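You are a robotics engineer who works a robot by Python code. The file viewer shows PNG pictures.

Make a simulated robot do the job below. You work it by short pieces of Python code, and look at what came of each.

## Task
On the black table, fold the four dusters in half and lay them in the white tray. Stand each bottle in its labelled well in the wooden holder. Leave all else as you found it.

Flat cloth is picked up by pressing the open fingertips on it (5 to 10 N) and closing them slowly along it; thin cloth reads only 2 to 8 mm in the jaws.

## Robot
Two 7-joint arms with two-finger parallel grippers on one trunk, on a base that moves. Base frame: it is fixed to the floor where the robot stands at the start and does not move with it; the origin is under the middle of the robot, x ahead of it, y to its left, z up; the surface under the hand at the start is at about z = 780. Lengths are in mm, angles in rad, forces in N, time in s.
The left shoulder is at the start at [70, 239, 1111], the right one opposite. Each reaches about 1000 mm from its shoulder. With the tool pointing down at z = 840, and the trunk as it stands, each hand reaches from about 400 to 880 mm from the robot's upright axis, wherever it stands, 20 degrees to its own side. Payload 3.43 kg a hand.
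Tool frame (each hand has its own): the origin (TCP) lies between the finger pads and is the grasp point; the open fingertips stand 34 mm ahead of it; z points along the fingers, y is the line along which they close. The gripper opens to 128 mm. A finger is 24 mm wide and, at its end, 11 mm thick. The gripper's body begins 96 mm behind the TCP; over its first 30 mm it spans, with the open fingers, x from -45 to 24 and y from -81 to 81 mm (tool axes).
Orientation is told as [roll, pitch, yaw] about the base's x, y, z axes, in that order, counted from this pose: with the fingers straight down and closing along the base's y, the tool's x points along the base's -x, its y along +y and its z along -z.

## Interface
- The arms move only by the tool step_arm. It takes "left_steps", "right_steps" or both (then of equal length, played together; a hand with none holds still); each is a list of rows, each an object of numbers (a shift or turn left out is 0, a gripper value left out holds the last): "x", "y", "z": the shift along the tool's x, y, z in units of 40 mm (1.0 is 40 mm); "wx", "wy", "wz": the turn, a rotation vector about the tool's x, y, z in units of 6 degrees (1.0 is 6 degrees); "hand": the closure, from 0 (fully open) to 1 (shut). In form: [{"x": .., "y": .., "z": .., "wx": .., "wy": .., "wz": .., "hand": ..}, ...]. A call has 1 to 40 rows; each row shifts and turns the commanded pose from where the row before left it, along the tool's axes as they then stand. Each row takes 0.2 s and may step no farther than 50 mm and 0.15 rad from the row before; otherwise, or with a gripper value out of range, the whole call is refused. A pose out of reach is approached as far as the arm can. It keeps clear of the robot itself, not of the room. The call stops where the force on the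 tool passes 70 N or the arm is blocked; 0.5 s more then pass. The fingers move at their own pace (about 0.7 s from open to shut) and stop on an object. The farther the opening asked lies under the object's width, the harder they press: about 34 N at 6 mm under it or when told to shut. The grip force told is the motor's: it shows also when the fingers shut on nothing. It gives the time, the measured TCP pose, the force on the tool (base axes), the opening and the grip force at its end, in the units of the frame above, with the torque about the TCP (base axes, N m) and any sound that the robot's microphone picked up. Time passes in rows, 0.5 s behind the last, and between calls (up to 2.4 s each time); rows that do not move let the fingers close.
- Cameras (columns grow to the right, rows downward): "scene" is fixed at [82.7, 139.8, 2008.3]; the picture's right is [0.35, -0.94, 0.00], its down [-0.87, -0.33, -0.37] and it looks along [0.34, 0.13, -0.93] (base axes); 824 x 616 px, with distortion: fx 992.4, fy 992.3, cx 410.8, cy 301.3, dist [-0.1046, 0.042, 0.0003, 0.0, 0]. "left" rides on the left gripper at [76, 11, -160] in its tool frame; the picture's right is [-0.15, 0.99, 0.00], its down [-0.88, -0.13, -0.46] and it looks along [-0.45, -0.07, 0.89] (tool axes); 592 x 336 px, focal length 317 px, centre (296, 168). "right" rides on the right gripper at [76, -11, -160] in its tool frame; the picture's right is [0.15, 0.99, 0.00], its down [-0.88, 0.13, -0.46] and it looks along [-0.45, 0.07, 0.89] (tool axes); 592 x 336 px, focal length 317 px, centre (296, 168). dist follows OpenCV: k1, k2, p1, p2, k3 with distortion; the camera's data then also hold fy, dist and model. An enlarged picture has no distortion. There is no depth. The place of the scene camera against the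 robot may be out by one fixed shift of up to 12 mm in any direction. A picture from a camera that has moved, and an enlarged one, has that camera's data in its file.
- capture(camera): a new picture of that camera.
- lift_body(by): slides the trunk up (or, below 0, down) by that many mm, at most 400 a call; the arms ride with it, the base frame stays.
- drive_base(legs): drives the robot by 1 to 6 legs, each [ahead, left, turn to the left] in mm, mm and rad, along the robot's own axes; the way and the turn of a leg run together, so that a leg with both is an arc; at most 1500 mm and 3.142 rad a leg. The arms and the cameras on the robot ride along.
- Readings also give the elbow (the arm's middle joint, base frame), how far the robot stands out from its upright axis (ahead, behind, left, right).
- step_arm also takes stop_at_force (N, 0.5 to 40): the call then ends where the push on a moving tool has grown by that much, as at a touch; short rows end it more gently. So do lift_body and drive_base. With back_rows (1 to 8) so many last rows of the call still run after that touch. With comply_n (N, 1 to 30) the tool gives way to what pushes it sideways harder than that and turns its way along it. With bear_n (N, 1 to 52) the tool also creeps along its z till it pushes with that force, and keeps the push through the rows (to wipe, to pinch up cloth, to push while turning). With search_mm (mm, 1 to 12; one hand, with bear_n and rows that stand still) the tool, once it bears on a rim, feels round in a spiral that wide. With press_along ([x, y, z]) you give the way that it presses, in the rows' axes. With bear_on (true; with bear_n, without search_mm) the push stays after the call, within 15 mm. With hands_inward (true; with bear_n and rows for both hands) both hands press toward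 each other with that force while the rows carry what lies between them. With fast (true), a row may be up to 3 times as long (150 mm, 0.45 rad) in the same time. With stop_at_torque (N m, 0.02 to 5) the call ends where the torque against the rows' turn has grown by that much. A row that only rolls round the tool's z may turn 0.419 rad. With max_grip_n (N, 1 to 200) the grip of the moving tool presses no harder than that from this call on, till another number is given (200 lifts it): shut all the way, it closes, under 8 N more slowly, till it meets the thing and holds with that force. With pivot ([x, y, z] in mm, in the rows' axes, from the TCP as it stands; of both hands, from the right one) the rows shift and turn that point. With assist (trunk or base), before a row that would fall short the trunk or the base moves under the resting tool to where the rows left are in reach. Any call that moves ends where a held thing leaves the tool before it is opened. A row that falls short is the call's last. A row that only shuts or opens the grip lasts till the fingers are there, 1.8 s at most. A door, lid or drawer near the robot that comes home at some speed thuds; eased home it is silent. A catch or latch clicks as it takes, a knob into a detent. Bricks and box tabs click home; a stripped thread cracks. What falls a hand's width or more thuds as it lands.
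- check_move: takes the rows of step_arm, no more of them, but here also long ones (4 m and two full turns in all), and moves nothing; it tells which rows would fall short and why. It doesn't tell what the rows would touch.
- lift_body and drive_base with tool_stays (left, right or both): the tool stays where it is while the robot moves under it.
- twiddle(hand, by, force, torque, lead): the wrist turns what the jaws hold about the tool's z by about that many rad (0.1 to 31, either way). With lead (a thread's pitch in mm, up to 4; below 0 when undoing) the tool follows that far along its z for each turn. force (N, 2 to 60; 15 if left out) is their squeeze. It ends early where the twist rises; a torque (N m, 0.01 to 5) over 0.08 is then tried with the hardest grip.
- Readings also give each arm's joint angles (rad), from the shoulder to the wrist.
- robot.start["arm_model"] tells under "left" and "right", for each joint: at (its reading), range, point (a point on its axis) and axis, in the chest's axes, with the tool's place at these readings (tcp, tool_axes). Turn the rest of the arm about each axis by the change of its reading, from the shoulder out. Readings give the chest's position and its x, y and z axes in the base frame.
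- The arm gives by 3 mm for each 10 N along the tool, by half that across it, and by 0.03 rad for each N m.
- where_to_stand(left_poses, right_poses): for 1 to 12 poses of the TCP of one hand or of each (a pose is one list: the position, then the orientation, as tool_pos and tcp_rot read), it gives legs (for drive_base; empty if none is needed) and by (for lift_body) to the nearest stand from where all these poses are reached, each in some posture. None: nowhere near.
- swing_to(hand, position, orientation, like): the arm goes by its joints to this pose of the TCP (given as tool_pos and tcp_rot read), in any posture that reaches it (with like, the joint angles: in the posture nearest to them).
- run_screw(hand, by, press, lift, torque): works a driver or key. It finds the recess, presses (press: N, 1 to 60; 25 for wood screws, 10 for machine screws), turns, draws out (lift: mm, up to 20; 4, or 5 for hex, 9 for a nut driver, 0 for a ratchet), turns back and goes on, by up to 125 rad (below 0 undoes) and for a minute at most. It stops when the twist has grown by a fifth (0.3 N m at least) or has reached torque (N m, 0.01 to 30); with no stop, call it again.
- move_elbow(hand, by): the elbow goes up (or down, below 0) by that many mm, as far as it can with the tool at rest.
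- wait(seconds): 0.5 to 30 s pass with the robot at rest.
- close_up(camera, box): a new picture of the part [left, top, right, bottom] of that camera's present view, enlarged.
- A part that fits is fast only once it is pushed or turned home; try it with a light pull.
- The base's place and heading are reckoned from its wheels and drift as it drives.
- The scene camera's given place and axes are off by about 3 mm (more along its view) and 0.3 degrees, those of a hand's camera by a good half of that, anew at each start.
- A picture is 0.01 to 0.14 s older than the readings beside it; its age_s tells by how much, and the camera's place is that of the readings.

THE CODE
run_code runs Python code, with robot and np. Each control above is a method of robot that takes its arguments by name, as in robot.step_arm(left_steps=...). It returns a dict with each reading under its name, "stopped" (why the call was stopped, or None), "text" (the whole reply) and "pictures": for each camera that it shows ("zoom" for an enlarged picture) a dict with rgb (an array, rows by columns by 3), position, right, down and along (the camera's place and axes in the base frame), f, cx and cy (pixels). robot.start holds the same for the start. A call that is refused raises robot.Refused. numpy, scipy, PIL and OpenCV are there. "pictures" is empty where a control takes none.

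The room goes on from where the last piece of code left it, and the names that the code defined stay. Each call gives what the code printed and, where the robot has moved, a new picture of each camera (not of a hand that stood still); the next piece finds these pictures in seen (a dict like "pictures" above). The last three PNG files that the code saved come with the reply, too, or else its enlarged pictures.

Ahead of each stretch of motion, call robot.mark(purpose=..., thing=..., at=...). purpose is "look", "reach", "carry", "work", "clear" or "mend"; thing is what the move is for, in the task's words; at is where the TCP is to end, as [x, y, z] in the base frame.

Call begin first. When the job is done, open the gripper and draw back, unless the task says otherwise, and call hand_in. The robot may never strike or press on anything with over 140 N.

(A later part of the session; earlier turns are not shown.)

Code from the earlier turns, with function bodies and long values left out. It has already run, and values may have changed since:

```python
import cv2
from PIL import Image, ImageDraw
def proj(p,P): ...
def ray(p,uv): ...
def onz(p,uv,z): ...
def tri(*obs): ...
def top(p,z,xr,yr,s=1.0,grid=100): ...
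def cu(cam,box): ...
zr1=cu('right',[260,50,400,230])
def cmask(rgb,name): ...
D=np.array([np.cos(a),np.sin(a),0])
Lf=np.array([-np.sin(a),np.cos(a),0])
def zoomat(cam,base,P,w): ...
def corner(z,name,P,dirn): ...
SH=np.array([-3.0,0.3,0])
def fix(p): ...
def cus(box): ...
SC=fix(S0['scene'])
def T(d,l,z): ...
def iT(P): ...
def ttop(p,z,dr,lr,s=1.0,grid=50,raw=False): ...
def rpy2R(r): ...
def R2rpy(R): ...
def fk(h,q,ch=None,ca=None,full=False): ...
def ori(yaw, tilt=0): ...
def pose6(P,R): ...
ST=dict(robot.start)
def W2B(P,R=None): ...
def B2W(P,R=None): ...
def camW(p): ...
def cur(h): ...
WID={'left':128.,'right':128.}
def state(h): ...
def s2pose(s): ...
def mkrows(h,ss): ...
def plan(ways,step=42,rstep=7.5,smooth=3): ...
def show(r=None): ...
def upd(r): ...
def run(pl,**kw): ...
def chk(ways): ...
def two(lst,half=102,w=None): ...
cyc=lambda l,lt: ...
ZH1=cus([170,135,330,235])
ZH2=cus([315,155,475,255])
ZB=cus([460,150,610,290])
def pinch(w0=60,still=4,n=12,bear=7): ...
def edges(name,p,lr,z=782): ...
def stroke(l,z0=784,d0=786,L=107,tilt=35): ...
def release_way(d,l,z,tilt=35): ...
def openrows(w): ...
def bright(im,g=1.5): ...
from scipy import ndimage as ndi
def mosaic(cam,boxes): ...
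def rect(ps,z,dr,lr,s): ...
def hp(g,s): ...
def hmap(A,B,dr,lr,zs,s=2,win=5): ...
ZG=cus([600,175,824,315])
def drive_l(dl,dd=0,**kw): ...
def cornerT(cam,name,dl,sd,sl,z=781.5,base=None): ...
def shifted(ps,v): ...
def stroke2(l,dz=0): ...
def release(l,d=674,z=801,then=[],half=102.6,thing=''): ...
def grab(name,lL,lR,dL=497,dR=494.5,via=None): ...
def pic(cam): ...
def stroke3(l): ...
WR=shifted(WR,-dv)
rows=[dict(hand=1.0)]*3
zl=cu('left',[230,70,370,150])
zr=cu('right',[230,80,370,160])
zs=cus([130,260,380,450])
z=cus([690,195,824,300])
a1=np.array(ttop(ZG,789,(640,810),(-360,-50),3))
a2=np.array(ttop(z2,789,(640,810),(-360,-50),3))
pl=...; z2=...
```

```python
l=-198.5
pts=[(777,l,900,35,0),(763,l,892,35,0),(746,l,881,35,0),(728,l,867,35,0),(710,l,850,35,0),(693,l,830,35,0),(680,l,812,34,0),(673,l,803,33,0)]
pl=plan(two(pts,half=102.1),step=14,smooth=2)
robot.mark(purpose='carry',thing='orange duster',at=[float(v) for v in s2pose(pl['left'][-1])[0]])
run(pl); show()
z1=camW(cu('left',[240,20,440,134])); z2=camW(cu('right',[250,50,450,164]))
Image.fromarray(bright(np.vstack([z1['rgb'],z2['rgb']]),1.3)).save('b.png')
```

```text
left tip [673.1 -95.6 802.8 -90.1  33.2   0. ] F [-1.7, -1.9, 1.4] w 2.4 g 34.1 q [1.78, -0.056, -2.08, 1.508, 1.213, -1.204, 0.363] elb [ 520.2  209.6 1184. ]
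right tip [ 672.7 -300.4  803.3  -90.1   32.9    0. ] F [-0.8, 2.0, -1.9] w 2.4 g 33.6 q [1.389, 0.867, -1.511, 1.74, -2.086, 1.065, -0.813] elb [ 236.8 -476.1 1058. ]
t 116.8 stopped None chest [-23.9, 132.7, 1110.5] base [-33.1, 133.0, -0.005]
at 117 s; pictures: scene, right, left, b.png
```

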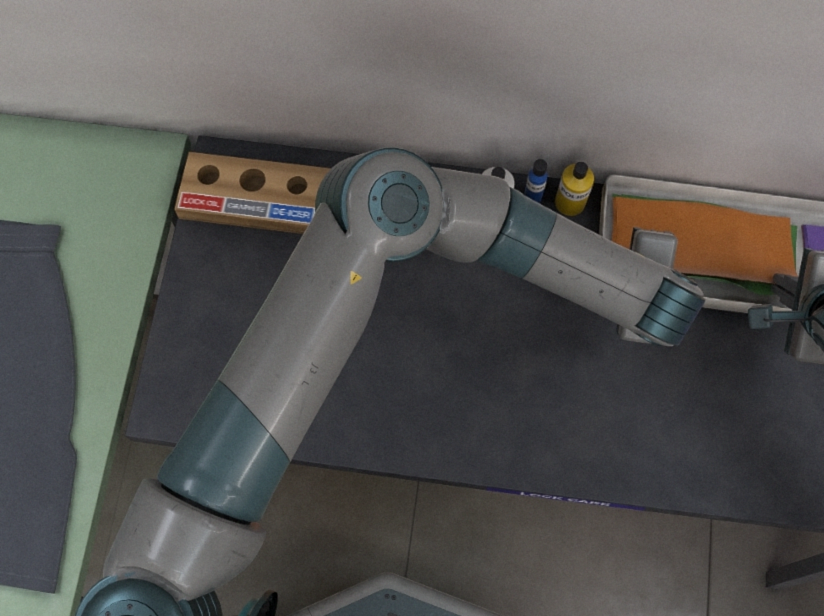

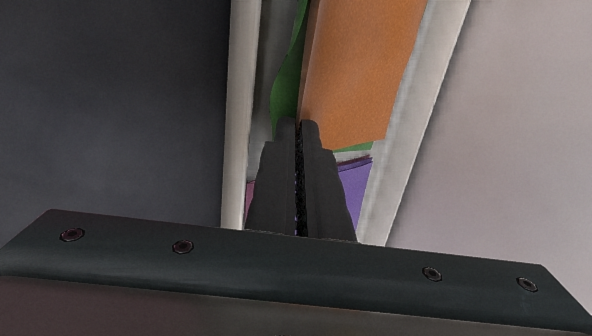

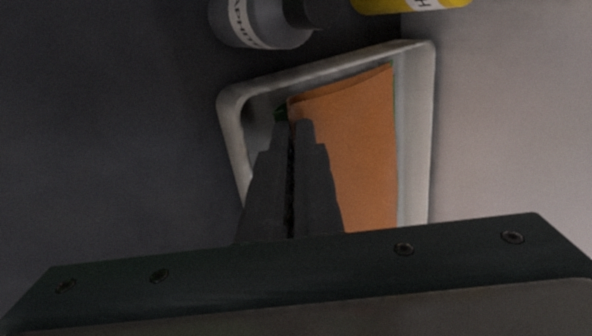

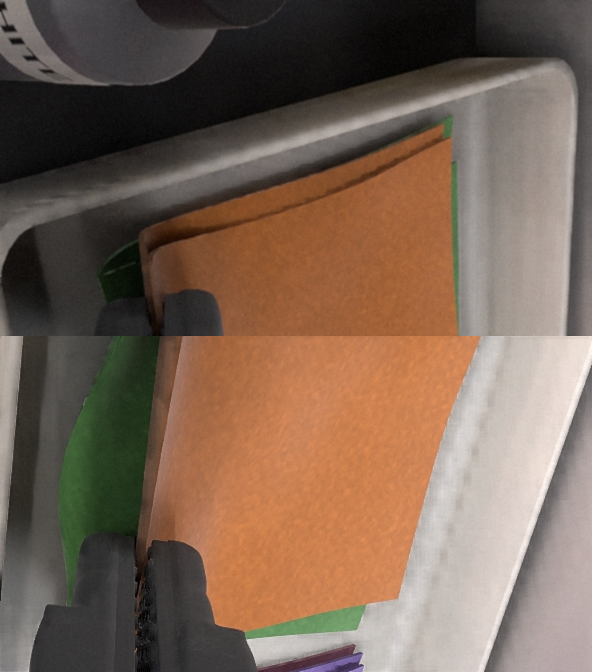

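```python
release(-198.5,d=673,z=803,then=[(610,-198.5,875,15,20),(570,-198.5,885,0,20)],thing='orange duster',half=102); show()
ML=mosaic('left',[[380,150,500,218],[460,150,580,212],[380,100,500,168]])
MR=mosaic('right',[[400,0,510,62],[390,40,500,102],[470,0,580,62],[380,90,490,152]])
a1=np.array(ttop(pic('right'),792,(620,820),(-420,-180),2.5)); a2=np.array(ttop(pic('left'),792,(620,820),(-280,-40),2.5))
Image.fromarray(np.hstack([a2,a1])).save('a.png')
dr,lr=(640,790),(-260,-170)
H,Q=hmap(ML,MR,dr,lr,np.arange(782,830,0.5),s=2,win=2.5)
ls=list(range(-190,-240,-7)); print('   ',[f'{l:5d}' for l in ls])
for d in list(range(760,700,-20))+list(range(700,645,-5)): print(d,[f"{H[(790-d)*2,(-170-l)*2]:.1f}" if Q[(790-d)*2,(-170-l)*2]>0.4 else '   - ' for l in ls])
```

```text
left tip [569.8 -97.1 885.8 -89.9  -0.1  20. ] F [0.6, -0.4, 0.0] w 19.4 g 0.1 q [1.806, 0.012, -1.792, 1.372, 1.847, -1.412, -0.033] elb [ 524.9  235.2 1204. ]
right tip [ 569.5 -300.7  884.7  -89.9    0.1   20. ] F [0.8, 0.0, -0.4] w 19.4 g 0.1 q [1.63, 0.789, -1.536, 1.597, -1.531, 1.642, -0.988] elb [ 268.6 -457.6 1132. ]
t 119.9 stopped None chest [-23.7, 132.8, 1111.0] base [-33.1, 133.0, -0.005]
    [' -190', ' -197', ' -204', ' -211', ' -218', ' -225', ' -232', ' -239']
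760 ['   - ', '817.0', '819.5', '818.0', '819.5', '818.5', '819.5', '819.5']
740 ['   - ', '791.0', '790.5', '791.0', '   - ', '792.0', '802.5', '792.0']
720 ['   - ', '791.0', '791.0', '791.5', '792.0', '793.5', '795.0', '795.5']
700 ['   - ', '   - ', '792.0', '792.0', '793.0', '794.5', '795.5', '797.5']
695 ['   - ', '   - ', '793.0', '817.0', '793.0', '794.5', '796.0', '796.5']
690 ['   - ', '   - ', '794.0', '   - ', '   - ', '   - ', '796.0', '797.0']
685 ['   - ', '   - ', '   - ', '   - ', '   - ', '   - ', '   - ', '   - ']
680 ['   - ', '   - ', '   - ', '   - ', '806.5', '   - ', '   - ', '   - ']
675 ['   - ', '   - ', '   - ', '813.0', '813.5', '   - ', '   - ', '   - ']
670 ['   - ', '   - ', '   - ', '822.0', '819.5', '817.0', '   - ', '   - ']
665 ['   - ', '   - ', '   - ', '822.0', '824.5', '818.5', '   - ', '785.0']
660 ['   - ', '   - ', '   - ', '811.5', '809.5', '783.5', '782.5', '785.0']
655 ['   - ', '   - ', '   - ', '800.0', '810.5', '796.0', '795.0', '791.5']
650 ['   - ', '   - ', '   - ', '795.0', '799.5', '800.5', '798.5', '791.5']
at 120 s; pictures: scene, right, left, a.png
```

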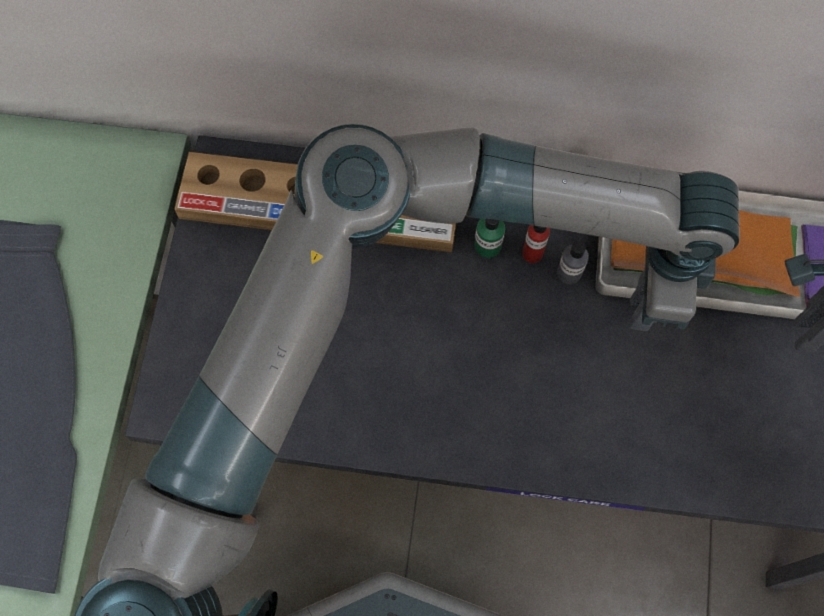

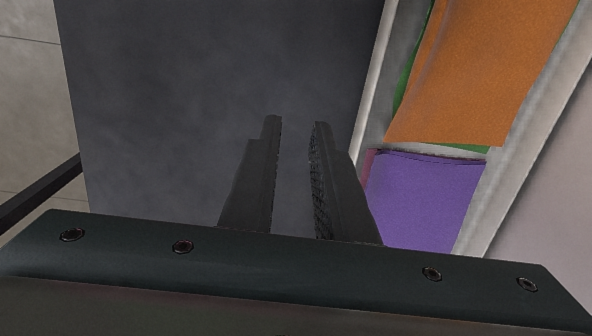

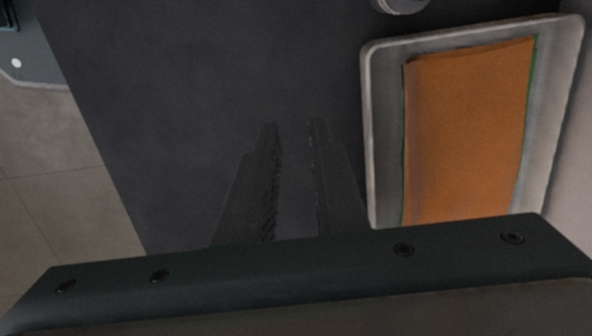

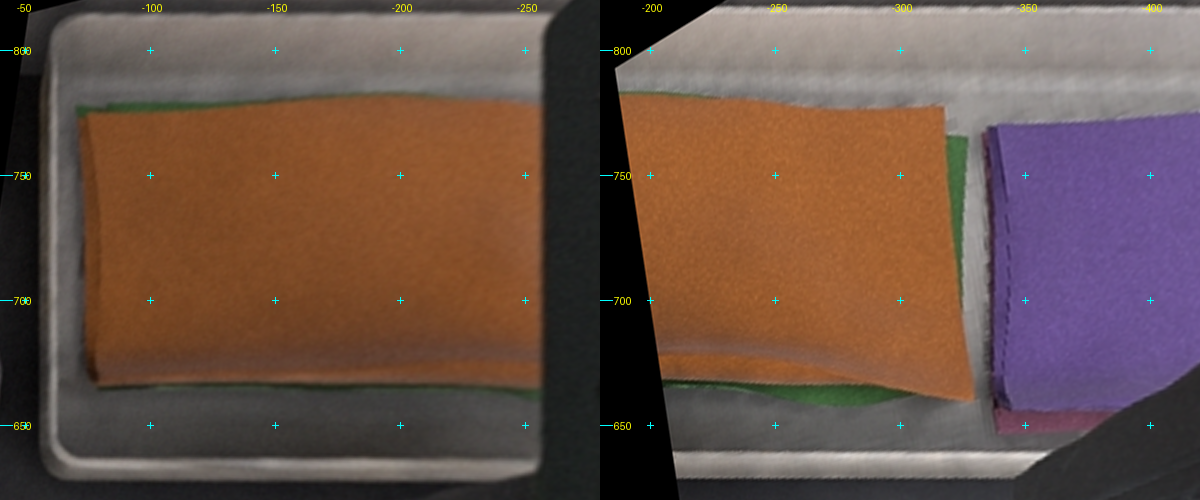

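```python
from scipy.optimize import least_squares
def circ(c,r,z,n=72):
    t=np.linspace(0,2*np.pi,n,endpoint=False); return T(c[0],c[1],z)+r*(np.cos(t)[:,None]*D+np.sin(t)[:,None]*Lf)
def well_edge(p,c,r,z,span=5):
    g=cv2.GaussianBlur(p['rgb'].astype(np.float32).sum(-1),(0,0),1.2); pts=[]
    rr=np.arange(r-span,r+span,0.1); H_,W_=g.shape
    for t in np.linspace(0,2*np.pi,72,endpoint=False):
        P=T(c[0],c[1],z)+rr[:,None]*(np.cos(t)*D+np.sin(t)*Lf); uv=proj(p,P)
        if uv.min()<3 or uv[:,0].max()>W_-3 or uv[:,1].max()>H_-3: continue
        v=ndi.map_coordinates(g,[uv[:,1],uv[:,0]],order=1); dv=np.gradient(ndi.gaussian_filter1d(v,2)); k=dv.argmax()
        if dv[k]>1.0: pts.append(uv[k])
    return np.array(pts)
def fitc(p,pts,z):
    X=iT(np.array([onz(p,u,z) for u in pts]))[:,:2]
    f=least_squares(lambda q:np.linalg.norm(X-q[:2],axis=1)-q[2],[*X.mean(0),18],loss='soft_l1',f_scale=0.3)
    return f.x,np.median(abs(f.fun))
wpx={'lock oil':(208,175),'graphite':(252,180),'de-icer':(297,185),'polish':(342,190),'grease':(387,196),'cleaner':(432,201)}
wr0={'lock oil':14,'graphite':17,'de-icer':13,'polish':22,'grease':19,'cleaner':23}
WE={}
for n,u in wpx.items():
    p=ZH1 if u[0]<320 else ZH2; c=iT(onz(SC,u,815))[:2]
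    pts=well_edge(p,c,wr0[n],815); q,e=fitc(p,pts,815); pts=well_edge(p,q[:2],q[2],815,2); WE[n]=(p,pts)
    print(n,len(pts),[fitc(p,pts,z)[0] for z in(810,815,820)],round(e,2))
WER={}
for n in('grease','cleaner'):
    p=WR[1]
    el={'grease':(477,82),'cleaner':(376,248)}[n]
    c=iT(onz(p,el,815))[:2]; pts=well_edge(p,c,wr0[n],815); q,e=fitc(p,pts,815); pts=well_edge(p,q[:2],q[2],815,2); WER[n]=(p,pts)
    print('R',n,len(pts),[fitc(p,pts,z)[0] for z in(810,815,820)],round(e,2))
Image.fromarray(bright(ZH1['rgb'],1.4)).save('a.png')
```

```text
lock oil 72 [array([725.6, 486.6,  15.5]), array([723. , 485.1,  15.4]), array([720.4, 483.6,  15.4])] 0.05
graphite 72 [array([725.7, 424.5,  18. ]), array([723.1, 423.2,  17.9]), array([720.5, 421.9,  17.8])] 0.07
de-icer 72 [array([725.8, 362.3,  14. ]), array([723.2, 361.3,  13.9]), array([720.6, 360.3,  13.9])] 0.04
polish 72 [array([725.9, 300.2,  22.5]), array([723.3, 299.5,  22.4]), array([720.7, 298.7,  22.3])] 0.07
grease 72 [array([726. , 238.1,  20. ]), array([723.4, 237.6,  19.9]), array([720.8, 237.1,  19.8])] 0.06
cleaner 72 [array([726.1, 176.1,  24.4]), array([723.5, 175.8,  24.3]), array([720.9, 175.6,  24.2])] 0.08
R grease 72 [array([724. , 238.9,  19.8]), array([718.9, 241.2,  19.4]), array([713.8, 243.4,  19. ])] 0.08
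R cleaner 72 [array([723.9, 177.4,  24.1]), array([718.8, 181. ,  23.6]), array([713.7, 184.6,  23.1])] 0.11
at 120 s; pictures: a.png
```

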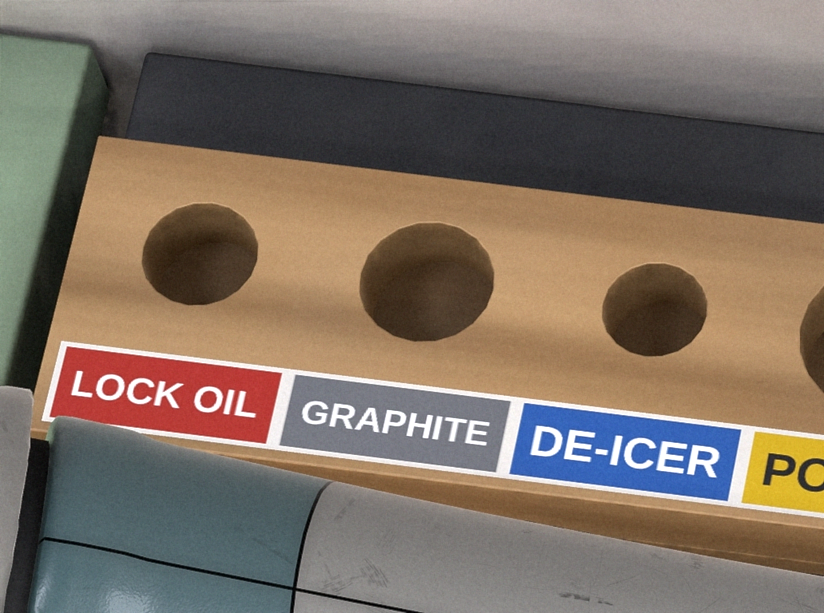

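```python
ZB0=cus([460,150,610,290])
ZBs=fix(dict(ZB,position=SC['position']-SH))
base={'de-icer':[(362,215),(368,233),(385,243),(400,245),(420,240),(434,226)],
'polish':[(500,222),(505,250),(525,274),(560,288),(595,281),(618,262)],
'grease':[(147,415),(155,443),(178,463),(205,470),(235,463),(256,443)],
'lock oil':[(356,450),(362,474),(380,488),(400,492),(425,484),(440,464)],
'cleaner':[(152,255),(157,281),(170,300),(278,308),(292,285)],
'graphite':[(472,508),(480,535),(505,552),(535,547),(553,530)]}
capu={'cleaner':(251,100),'de-icer':(434,67),'polish':(612,77),'grease':(225,303),'lock oil':(438,320),'graphite':(603,430)}
Zst=dict(ZB,f=3547.2,cx=-53.5,cy=617.7)
B={}
for n,pts in base.items():
    p=Zst if n=='graphite' else ZB
    q,e=fitc(p,pts,780)
    zs_=np.arange(800,920,0.5); X=iT(np.array([onz(ZB,capu[n],z) for z in zs_])); k=np.linalg.norm(X[:,:2]-q[:2],axis=1).argmin()
    print(n,q,round(e,2),'cap',X[k]); B[n]=dict(c=q[:2],r=q[2],top=X[k,2])
for n,u in {'graphite':(350,137),'polish':(364,309),'grease':(552,162)}.items():
    X,e=tri((ZB,capu[n]),(zr1,u)); print(n,iT(X),np.round(e,1))
def overlay(p,B,extra=()):
    im=Image.fromarray(bright(p['rgb'],1.4)); d=ImageDraw.Draw(im)
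    for n,b in B.items():
        for r,z in [(b['r'],780),(b.get('rc',9),b['top'])]+[(b['r'],b['top']-e) for e in extra]+[(b.get('rc',9),b['top']-16)]:
            uv=proj(p,circ(b['c'],r,z)); d.line([tuple(x) for x in uv]+[tuple(uv[0])],fill=(0,255,255))
    return im
overlay(ZB,B,(26,)).save('a.png'); overlay(zr1,B,(26,)).resize((1184,672)).save('b.png')
```

```text
de-icer [766.4  40.1  12. ] 0.18 cap [766.3  40.2 873.5]
polish [766.8 -12.4  20.1] 0.07 cap [767.  -12.2 879. ]
grease [686.2  93.6  18.1] 0.02 cap [686.1  93.4 860.5]
lock oil [682.1  32.4  13.3] 0.15 cap [682.1  31.5 874.5]
cleaner [742.   93.2  23.1] 0.19 cap [742.   93.5 883.5]
graphite [660.9 -19.5  15.7] 0.12 cap [660.7 -20.7 859.5]
graphite [657.8 -19.3 868.1] [1.2 1.2]
polish [764.3 -11.4 881.5] [1.2 1.2]
grease [682.9  93.5 866.1] [0.4 0.4]
at 120 s; pictures: a.png, b.png
```

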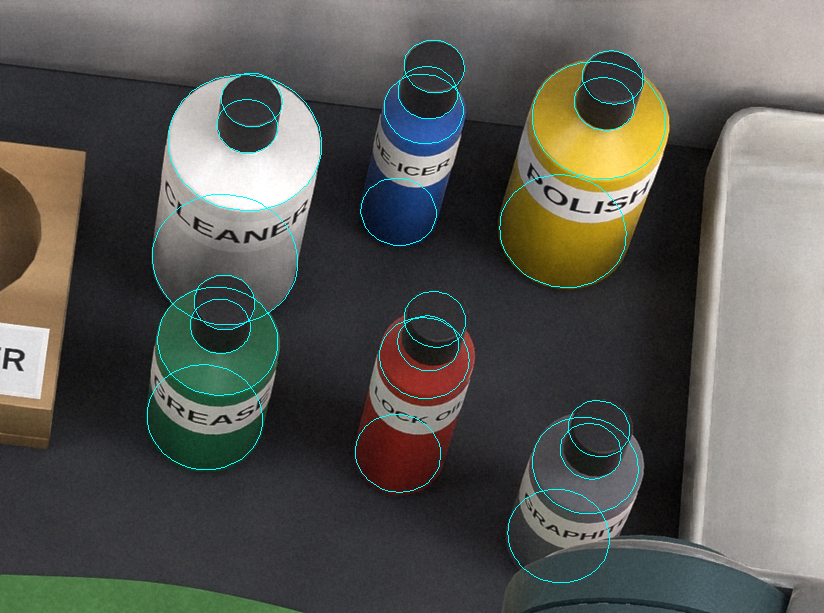

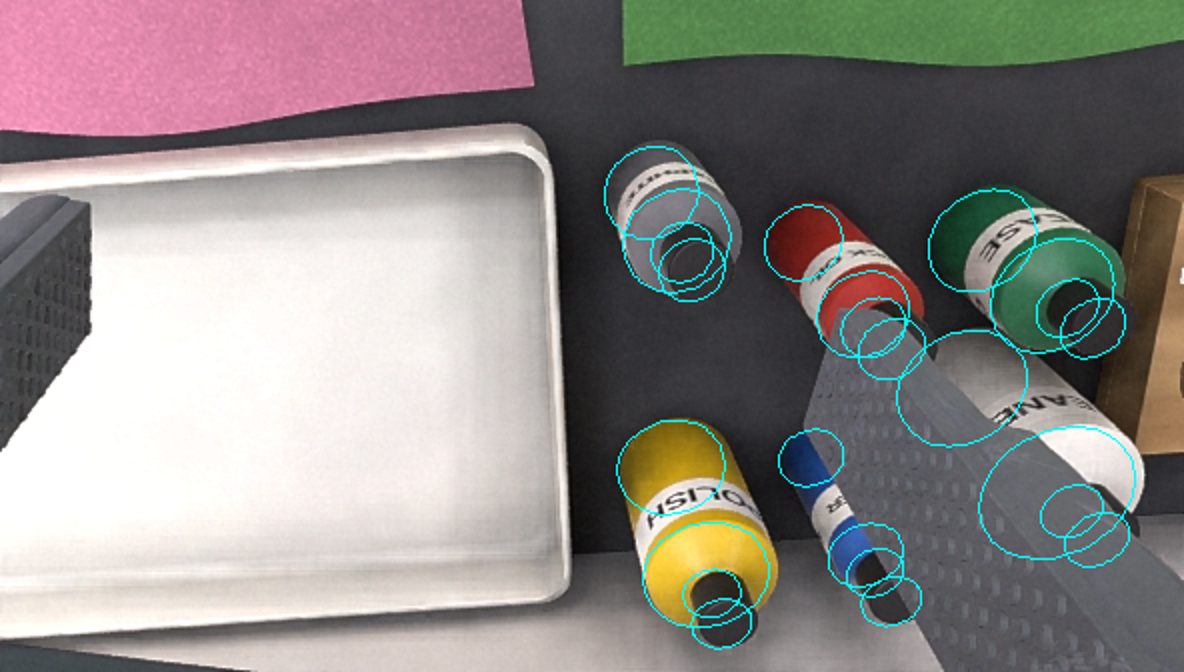

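```python
TL=18
w={'left':[(620,-10,922,-45,9,36),(660,24,922,-12,15,42),(672,32,920,0,TL,44),(672,32,920,0,TL,44)],
   'right':[(668,-226,848,-90,0,0),(672,-226,822,-90,0,0),(665,-226,793,-90,0,0),(657,-226,791.5,-90,0,0)]}
print(chk(w))
pl=plan(w,step=[38,20,9,5],smooth=3); print(len(pl['left']))
robot.mark(purpose='work',thing='orange duster',at=[float(v) for v in s2pose(pl['right'][-1])[0]])
run(pl); show()
w={'right':[(656,-226,840,-90,0,0),(560,-290,890,-90,0,60)]}
pl=plan(w,step=[18,38],smooth=3)
robot.mark(purpose='clear',thing='orange duster',at=[float(v) for v in s2pose(pl['right'][-1])[0]])
run(pl); show()
z2=cus([600,175,824,315]); ttop(z2,791,(630,810),(-370,-50),3).save('b.png')
PL=pic('left'); overlay(PL,B,(26,)).resize((1184,672)).save('a.png')
```

```text
every row is in reach
20
left tip [672.8  32.4 919.1  -0.2  18.   44. ] F [-1.1, -1.2, 0.8] w 44.4 g 0.0 q [1.995, 0.271, -1.998, 1.66, 1.635, -1.236, 1.567] elb [ 521.3  351.8 1272. ]
right tip [ 657.2 -225.9  791.3  -89.8    0.1    0. ] F [0.7, 0.2, -0.1] w 0.0 g 24.7 q [1.503, 0.513, -1.574, 1.304, -1.628, 1.518, -1.007] elb [ 352.5 -375.9 1084. ]
t 125.0 stopped None chest [-23.5, 134.0, 1110.6] base [-33.1, 133.0, -0.005]
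left tip [672.8  32.2 919.1  -0.2  18.   44. ] F [-1.2, -1.7, 0.5] w 44.4 g 0.1 q [1.998, 0.271, -1.995, 1.656, 1.641, -1.239, 1.564] elb [ 521.3  351.8 1270. ]
right tip [ 560.1 -290.7  889.1  -90.4   -0.2   60. ] F [0.5, 0.1, -0.3] w 59.6 g 0.0 q [1.649, 0.792, -1.545, 1.637, -1.511, 1.649, -0.942] elb [ 266.3 -459.1 1134. ]
t 127.4 stopped None chest [-23.8, 133.5, 1108.0] base [-33.1, 133.0, -0.005]
at 127 s; pictures: scene, right, left, b.png, a.png
```

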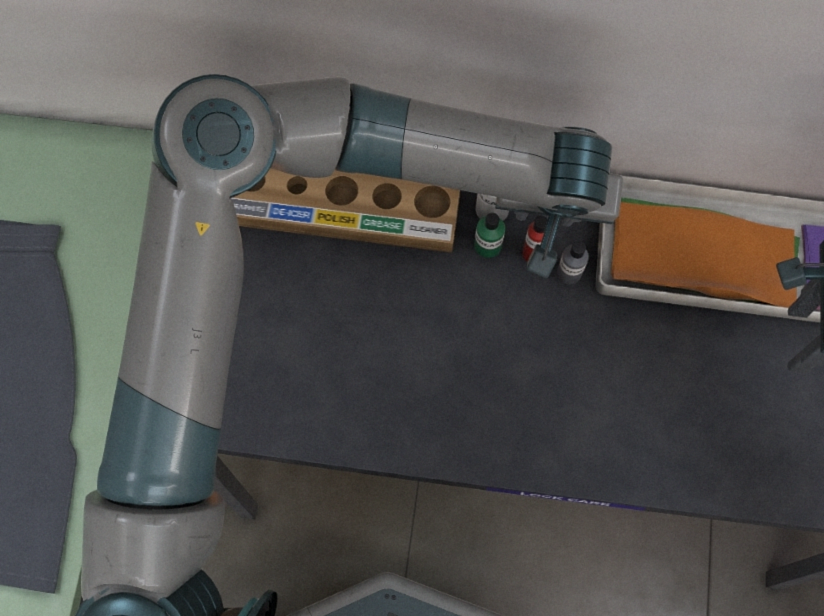

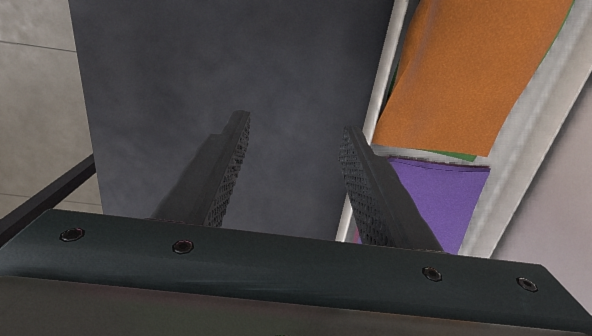

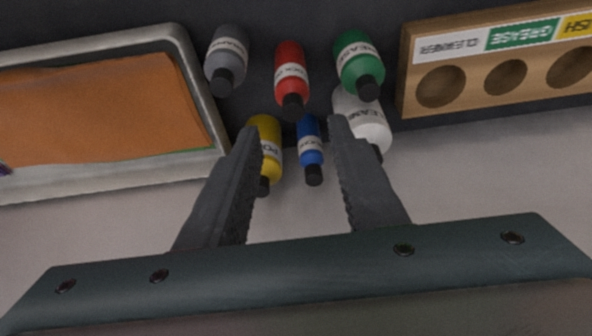

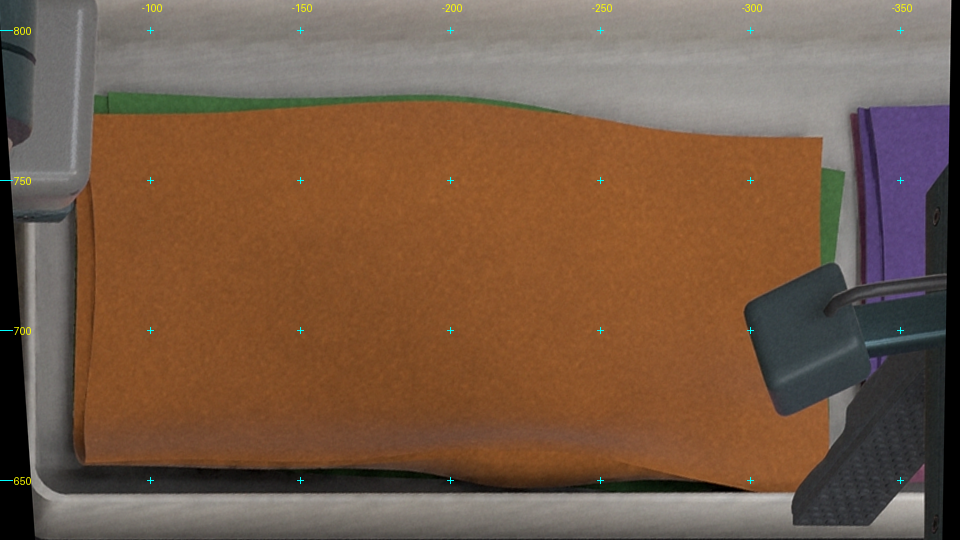

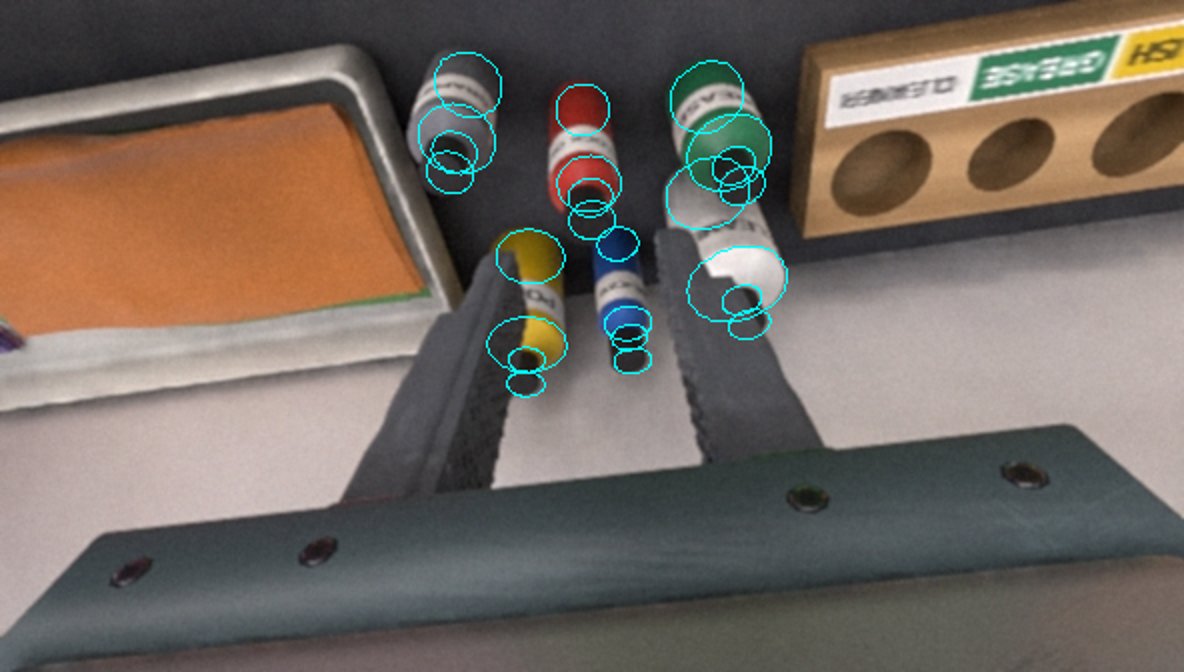

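```python
ZA=camW(cu('left',[195,20,405,139])); ZC=camW(cu('left',[225,100,405,202])); ZW=camW(cu('left',[400,40,592,149]))
for n in('cleaner','grease'):
    c=fitc(*WE[n],809)[0]; pts=well_edge(ZW,c[:2],c[2],809,5); q,e=fitc(ZW,pts,809); pts=well_edge(ZW,q[:2],q[2],809,2)
    print(n,'scene',c,'left',[fitc(ZW,pts,z)[0] for z in(806,809,812)],len(pts))
im=np.vstack([np.array(overlay(ZA,B,(26,))),np.array(overlay(ZC,B,(26,)))]); Image.fromarray(im).resize((1184,1344),Image.BICUBIC).save('a.png')
```

```text
cleaner scene [726.6 176.1  24.5] left [array([727.8, 175.3,  24.6]), array([725.8, 173.8,  24.4]), array([723.7, 172.4,  24.1])] 72
grease scene [726.5 238.2  20. ] left [array([727.9, 238. ,  20.1]), array([725.9, 235.9,  19.9]), array([723.8, 233.7,  19.7])] 72
at 127 s; pictures: a.png
```

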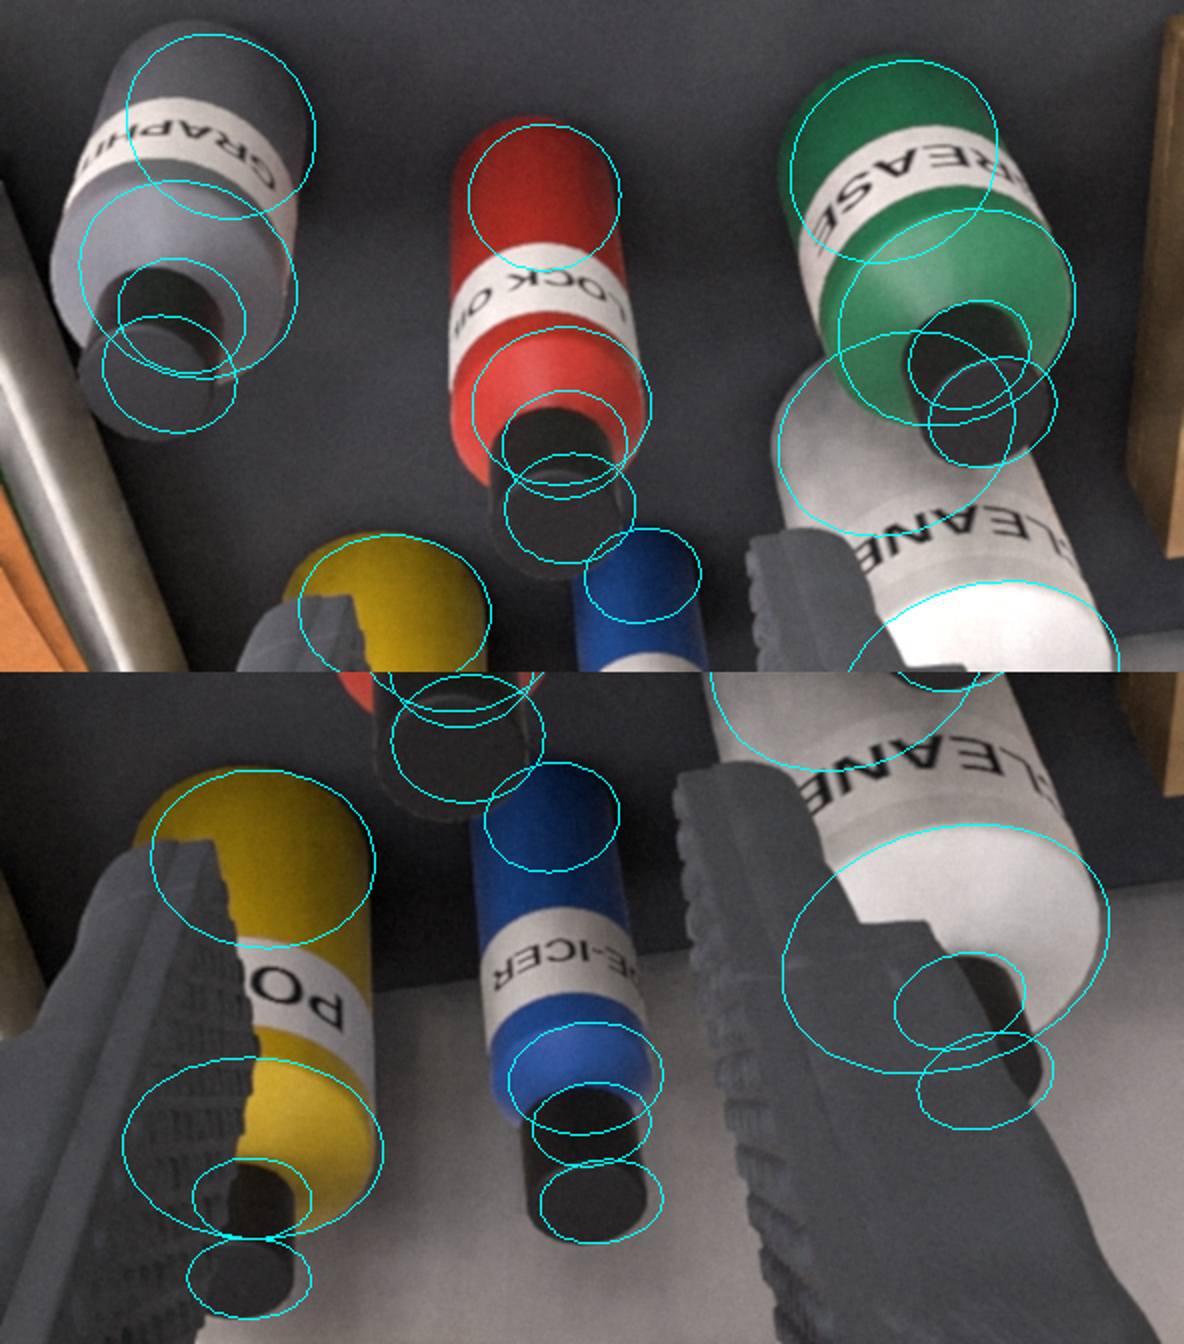

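```python
def toolpt(h,v):
    P,R=B2W(*cur(h)); return P+R@np.array(v,float)
hw=ST['left_gripper_width']/2
B2={n:dict(b) for n,b in B.items()}
for n,(dd,dl,dz) in {'lock oil':(-1.3,-2,4),'graphite':(-2,-2.6,4),'grease':(-1,-1.5,1.5),'de-icer':(-0.8,-2,1),'polish':(-1,-2,0.5),'cleaner':(-1,-1.6,0.5)}.items():
    B2[n]['c']=B[n]['c']+[dd,dl]; B2[n]['top']=B[n]['top']+dz; B2[n]['rc']=9.2
ims=[]
for p in(ZA,ZC):
    im=overlay(p,B2,(28,)); d=ImageDraw.Draw(im)
    for s in(1,-1):
        pts=[proj(p,toolpt('left',v)) for v in[(12,s*hw,0),(12,s*hw,34),(12,s*(hw+11),34),(12,s*(hw+11),0)]]
        d.line([tuple(x) for x in pts],fill=(255,0,255)); d.line([tuple(proj(p,toolpt('left',v))) for v in[(12,s*hw,34),(-12,s*hw,34),(-12,s*hw,0)]],fill=(255,255,0))
    ims.append(np.array(im))
Image.fromarray(np.vstack(ims)).resize((1184,1344),Image.BICUBIC).save('a.png')
```

```text
at 127 s; pictures: a.png
```

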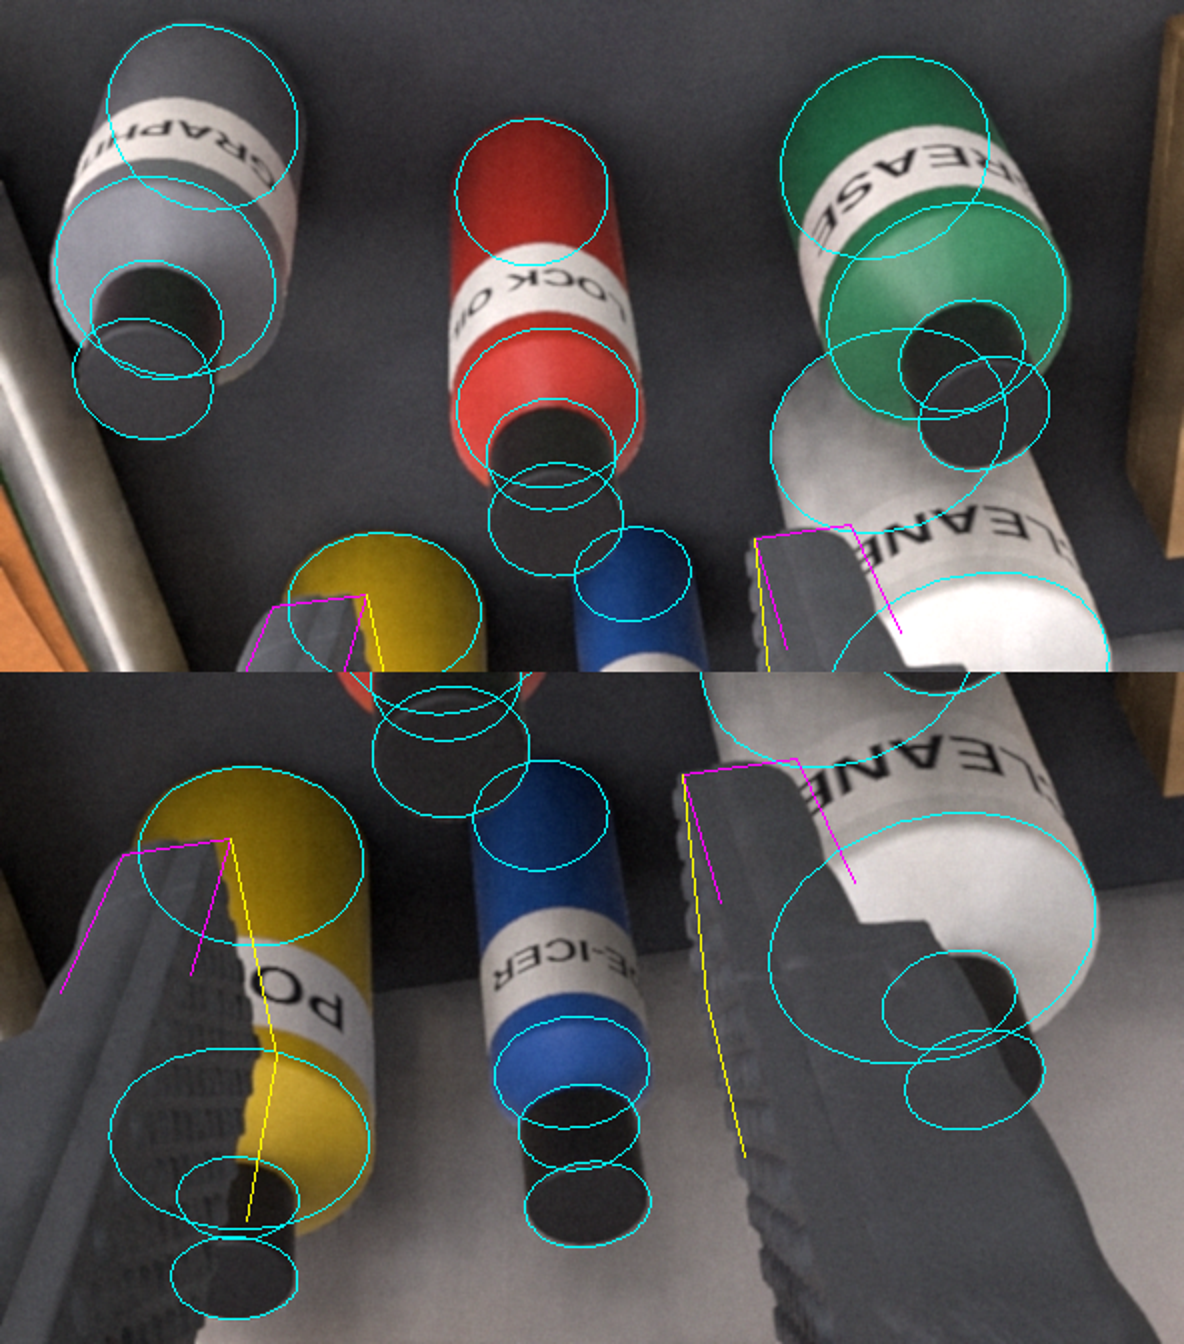

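```python
def lfix(p): return dict(p,cx=p['cx']-2.0*p['f']/316.7)
BT={n:dict(c=b['c']+[0,1.6],top=b['top'],r=b['r']+0.5,rc=9.2) for n,b in B2.items()}
WELL={n:fitc(*WE[n],809)[0]+[-0.8,-0.4,0] for n in WE}
print({n:(b['c'],b['top']) for n,b in BT.items()}); print(WELL)
def gpose(n,dz=0,w=44,dd=0): b=BT[n]; return (b['c'][0]+1+dd,b['c'][1],b['top']-13+dz,0,TL,w)
def at(s): return [float(v) for v in s2pose(np.array(s,float))[0]]
def grip(n):
    r=upd(robot.step_arm(left_steps=[dict(hand=1.0)],max_grip_n=15)); WID['left']=0.
    G[n]=state('left'); show()
G={}
n='lock oil'
pl=plan({'left':[gpose(n)]},step=16,smooth=2)
robot.mark(purpose='reach',thing='lock oil bottle',at=at(pl['left'][-1]))
run(pl); show()
if not ST['stopped']: grip(n)
z=lfix(camW(cu('left',[210,20,380,180]))); overlay(z,{n:BT[n]},(30,)).resize((1184,672)).save('a.png')
```

```text
{'de-icer': (array([765.6,  39.7]), np.float64(874.5)), 'polish': (array([765.8, -12.8]), np.float64(879.5)), 'grease': (array([685.2,  93.7]), np.float64(862.0)), 'lock oil': (array([680.8,  32. ]), np.float64(878.5)), 'cleaner': (array([741. ,  93.2]), np.float64(884.0)), 'graphite': (array([658.9, -20.5]), np.float64(863.5))}
{'lock oil': array([725.3, 486.5,  15.5]), 'graphite': array([725.4, 424.3,  18. ]), 'de-icer': array([725.5, 362.1,  14. ]), 'polish': array([725.6, 300. ,  22.5]), 'grease': array([725.7, 237.8,  20. ]), 'cleaner': array([725.8, 175.7,  24.5])}
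left tip [681.6  31.8 865.8  -0.1  18.   44. ] F [-0.7, -0.4, 0.6] w 44.4 g 0.1 q [1.918, 0.262, -2.039, 1.648, 1.557, -1.173, 1.599] elb [ 532.3  346.2 1240. ]
right tip [ 559.8 -290.8  889.2  -90.4   -0.3   60. ] F [0.1, 0.5, -0.8] w 59.6 g 0.1 q [1.646, 0.794, -1.545, 1.639, -1.513, 1.646, -0.942] elb [ 266.3 -459.1 1136. ]
t 128.8 stopped None chest [-23.8, 133.5, 1110.3] base [-33.1, 133.0, -0.005]
left tip [681.5  31.7 865.4   0.2  17.8   0. ] F [-0.5, -0.9, 0.1] w 16.8 g 13.1 q [1.916, 0.26, -2.037, 1.644, 1.56, -1.176, 1.599] elb [ 533.1  345.  1240. ]
right tip [ 559.9 -290.9  889.2  -90.4   -0.3   60. ] F [0.3, 0.1, -0.4] w 59.6 g 0.0 q [1.646, 0.794, -1.545, 1.639, -1.513, 1.646, -0.942] elb [ 266.3 -459.1 1136. ]
t 130.7 stopped None chest [-23.8, 133.5, 1110.3] base [-33.1, 133.0, -0.005]
at 131 s; pictures: scene, left, a.png
```

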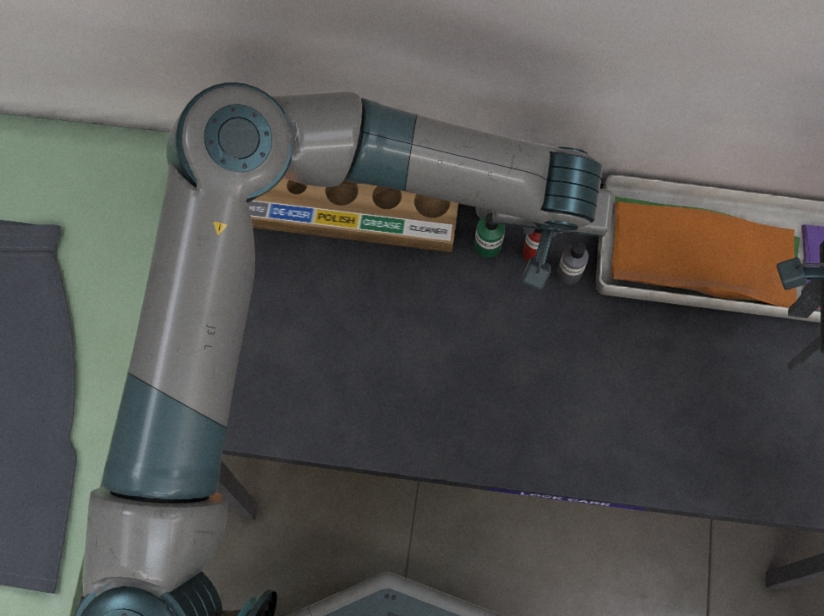

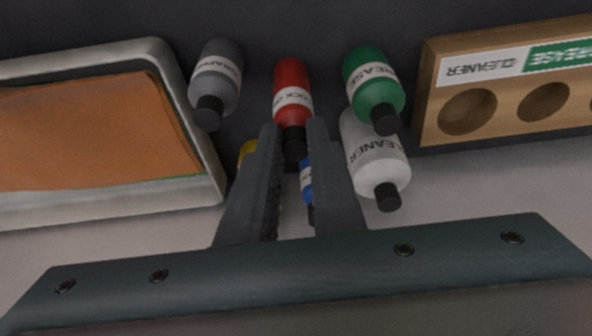

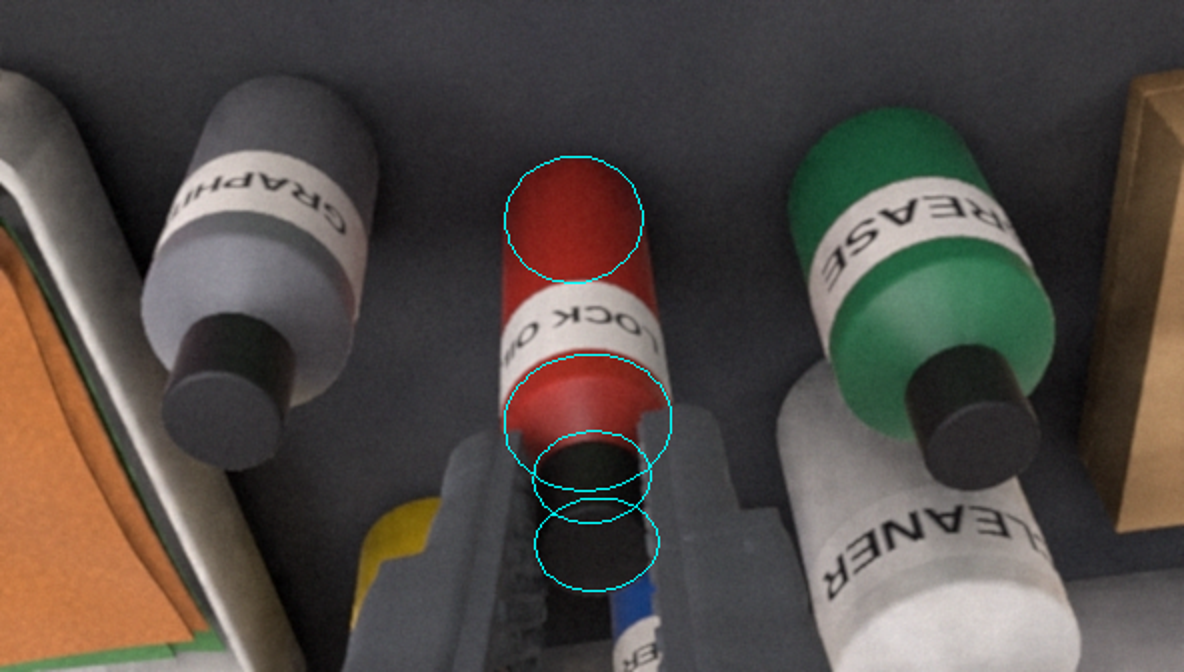

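```python
def held(n):
    # centre of the held bottle's foot, from the present tool pose
    P0,Rg=s2pose(G[n]); P0,Rg=GP[n]; P,R=B2W(*cur('left'))
    return iT(P+R@Rg.T@(T(*BT[n]['c'],780)-P0))
GP={n:B2W(*cur('left'))}
def wpose(n,foot,corr=(0,0)):
    g=G[n]; return (WELL[n][0]+g[0]-BT[n]['c'][0]+corr[0],WELL[n][1]+g[1]-BT[n]['c'][1]+corr[1],g[2]+foot-780,g[3],g[4],0)
def look_well(n):
    f=held(n); b=lfix(pic('left')); u,v=proj(b,T(*f)); z=lfix(camW(cu('left',[int(u-55),max(0,int(v-40)),int(u+55),max(0,int(v-40))+62])))
    im=Image.fromarray(bright(z['rgb'],1.5)).resize((1184,672),Image.BICUBIC); d=ImageDraw.Draw(im)
    for c,r,zz,col in((f[:2],BT[n]['r'],f[2],(0,255,255)),(WELL[n][:2],WELL[n][2],809,(255,0,255))):
        for x in proj(z,circ(c,r,zz,48))*2+0.5: d.ellipse([x[0]-1.5,x[1]-1.5,x[0]+1.5,x[1]+1.5],fill=col)
    im.save('a.png'); print('foot',f,'well',WELL[n],'px/mm',2*np.linalg.norm(proj(z,T(*f)+Lf)-proj(z,T(*f))))
    return z
def carry(n,mid):
    g=G[n]; way=[(g[0]+m[0],g[1]+m[1],g[2]+m[2],g[3],g[4],0) for m in mid[:1]]
    way+=[(m[0],m[1],g[2]+m[2],g[3],g[4],0) for m in mid[1:]]+[wpose(n,821)]
    c=chk({'left':way}); print(c)
    if 'every row' not in c: return
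    pl=plan({'left':way},step=[25]+[42]*(len(way)-2)+[20],smooth=3)
    robot.mark(purpose='carry',thing=n+' bottle',at=at(wpose(n,785)))
    run(pl); show(); return look_well(n)
ZL=carry('lock oil',[(0,0,108),(690,150,108),(720,470,70)])
```

```text
every row is in reach
left tip [725.5 486.5 904.2   0.2  17.9   0. ] F [-1.1, -0.6, 1.2] w 16.8 g 12.9 q [2.11, 1.185, -2.138, 1.784, 1.524, -1.243, 0.81] elb [ 374.4  694.  1192. ]
right tip [ 560.5 -289.3  889.8  -90.4   -0.3   60. ] F [0.5, 0.3, -0.2] w 59.6 g 0.0 q [1.644, 0.792, -1.546, 1.634, -1.513, 1.646, -0.944] elb [ 267.4 -458.4 1136. ]
t 136.0 stopped None chest [-24.6, 135.3, 1110.7] base [-33.1, 133.0, -0.005]
foot [725.  486.7 818.8] well [725.3 486.5  15.5] px/mm 12.70534109448345
at 136 s; pictures: scene, left, a.png
```

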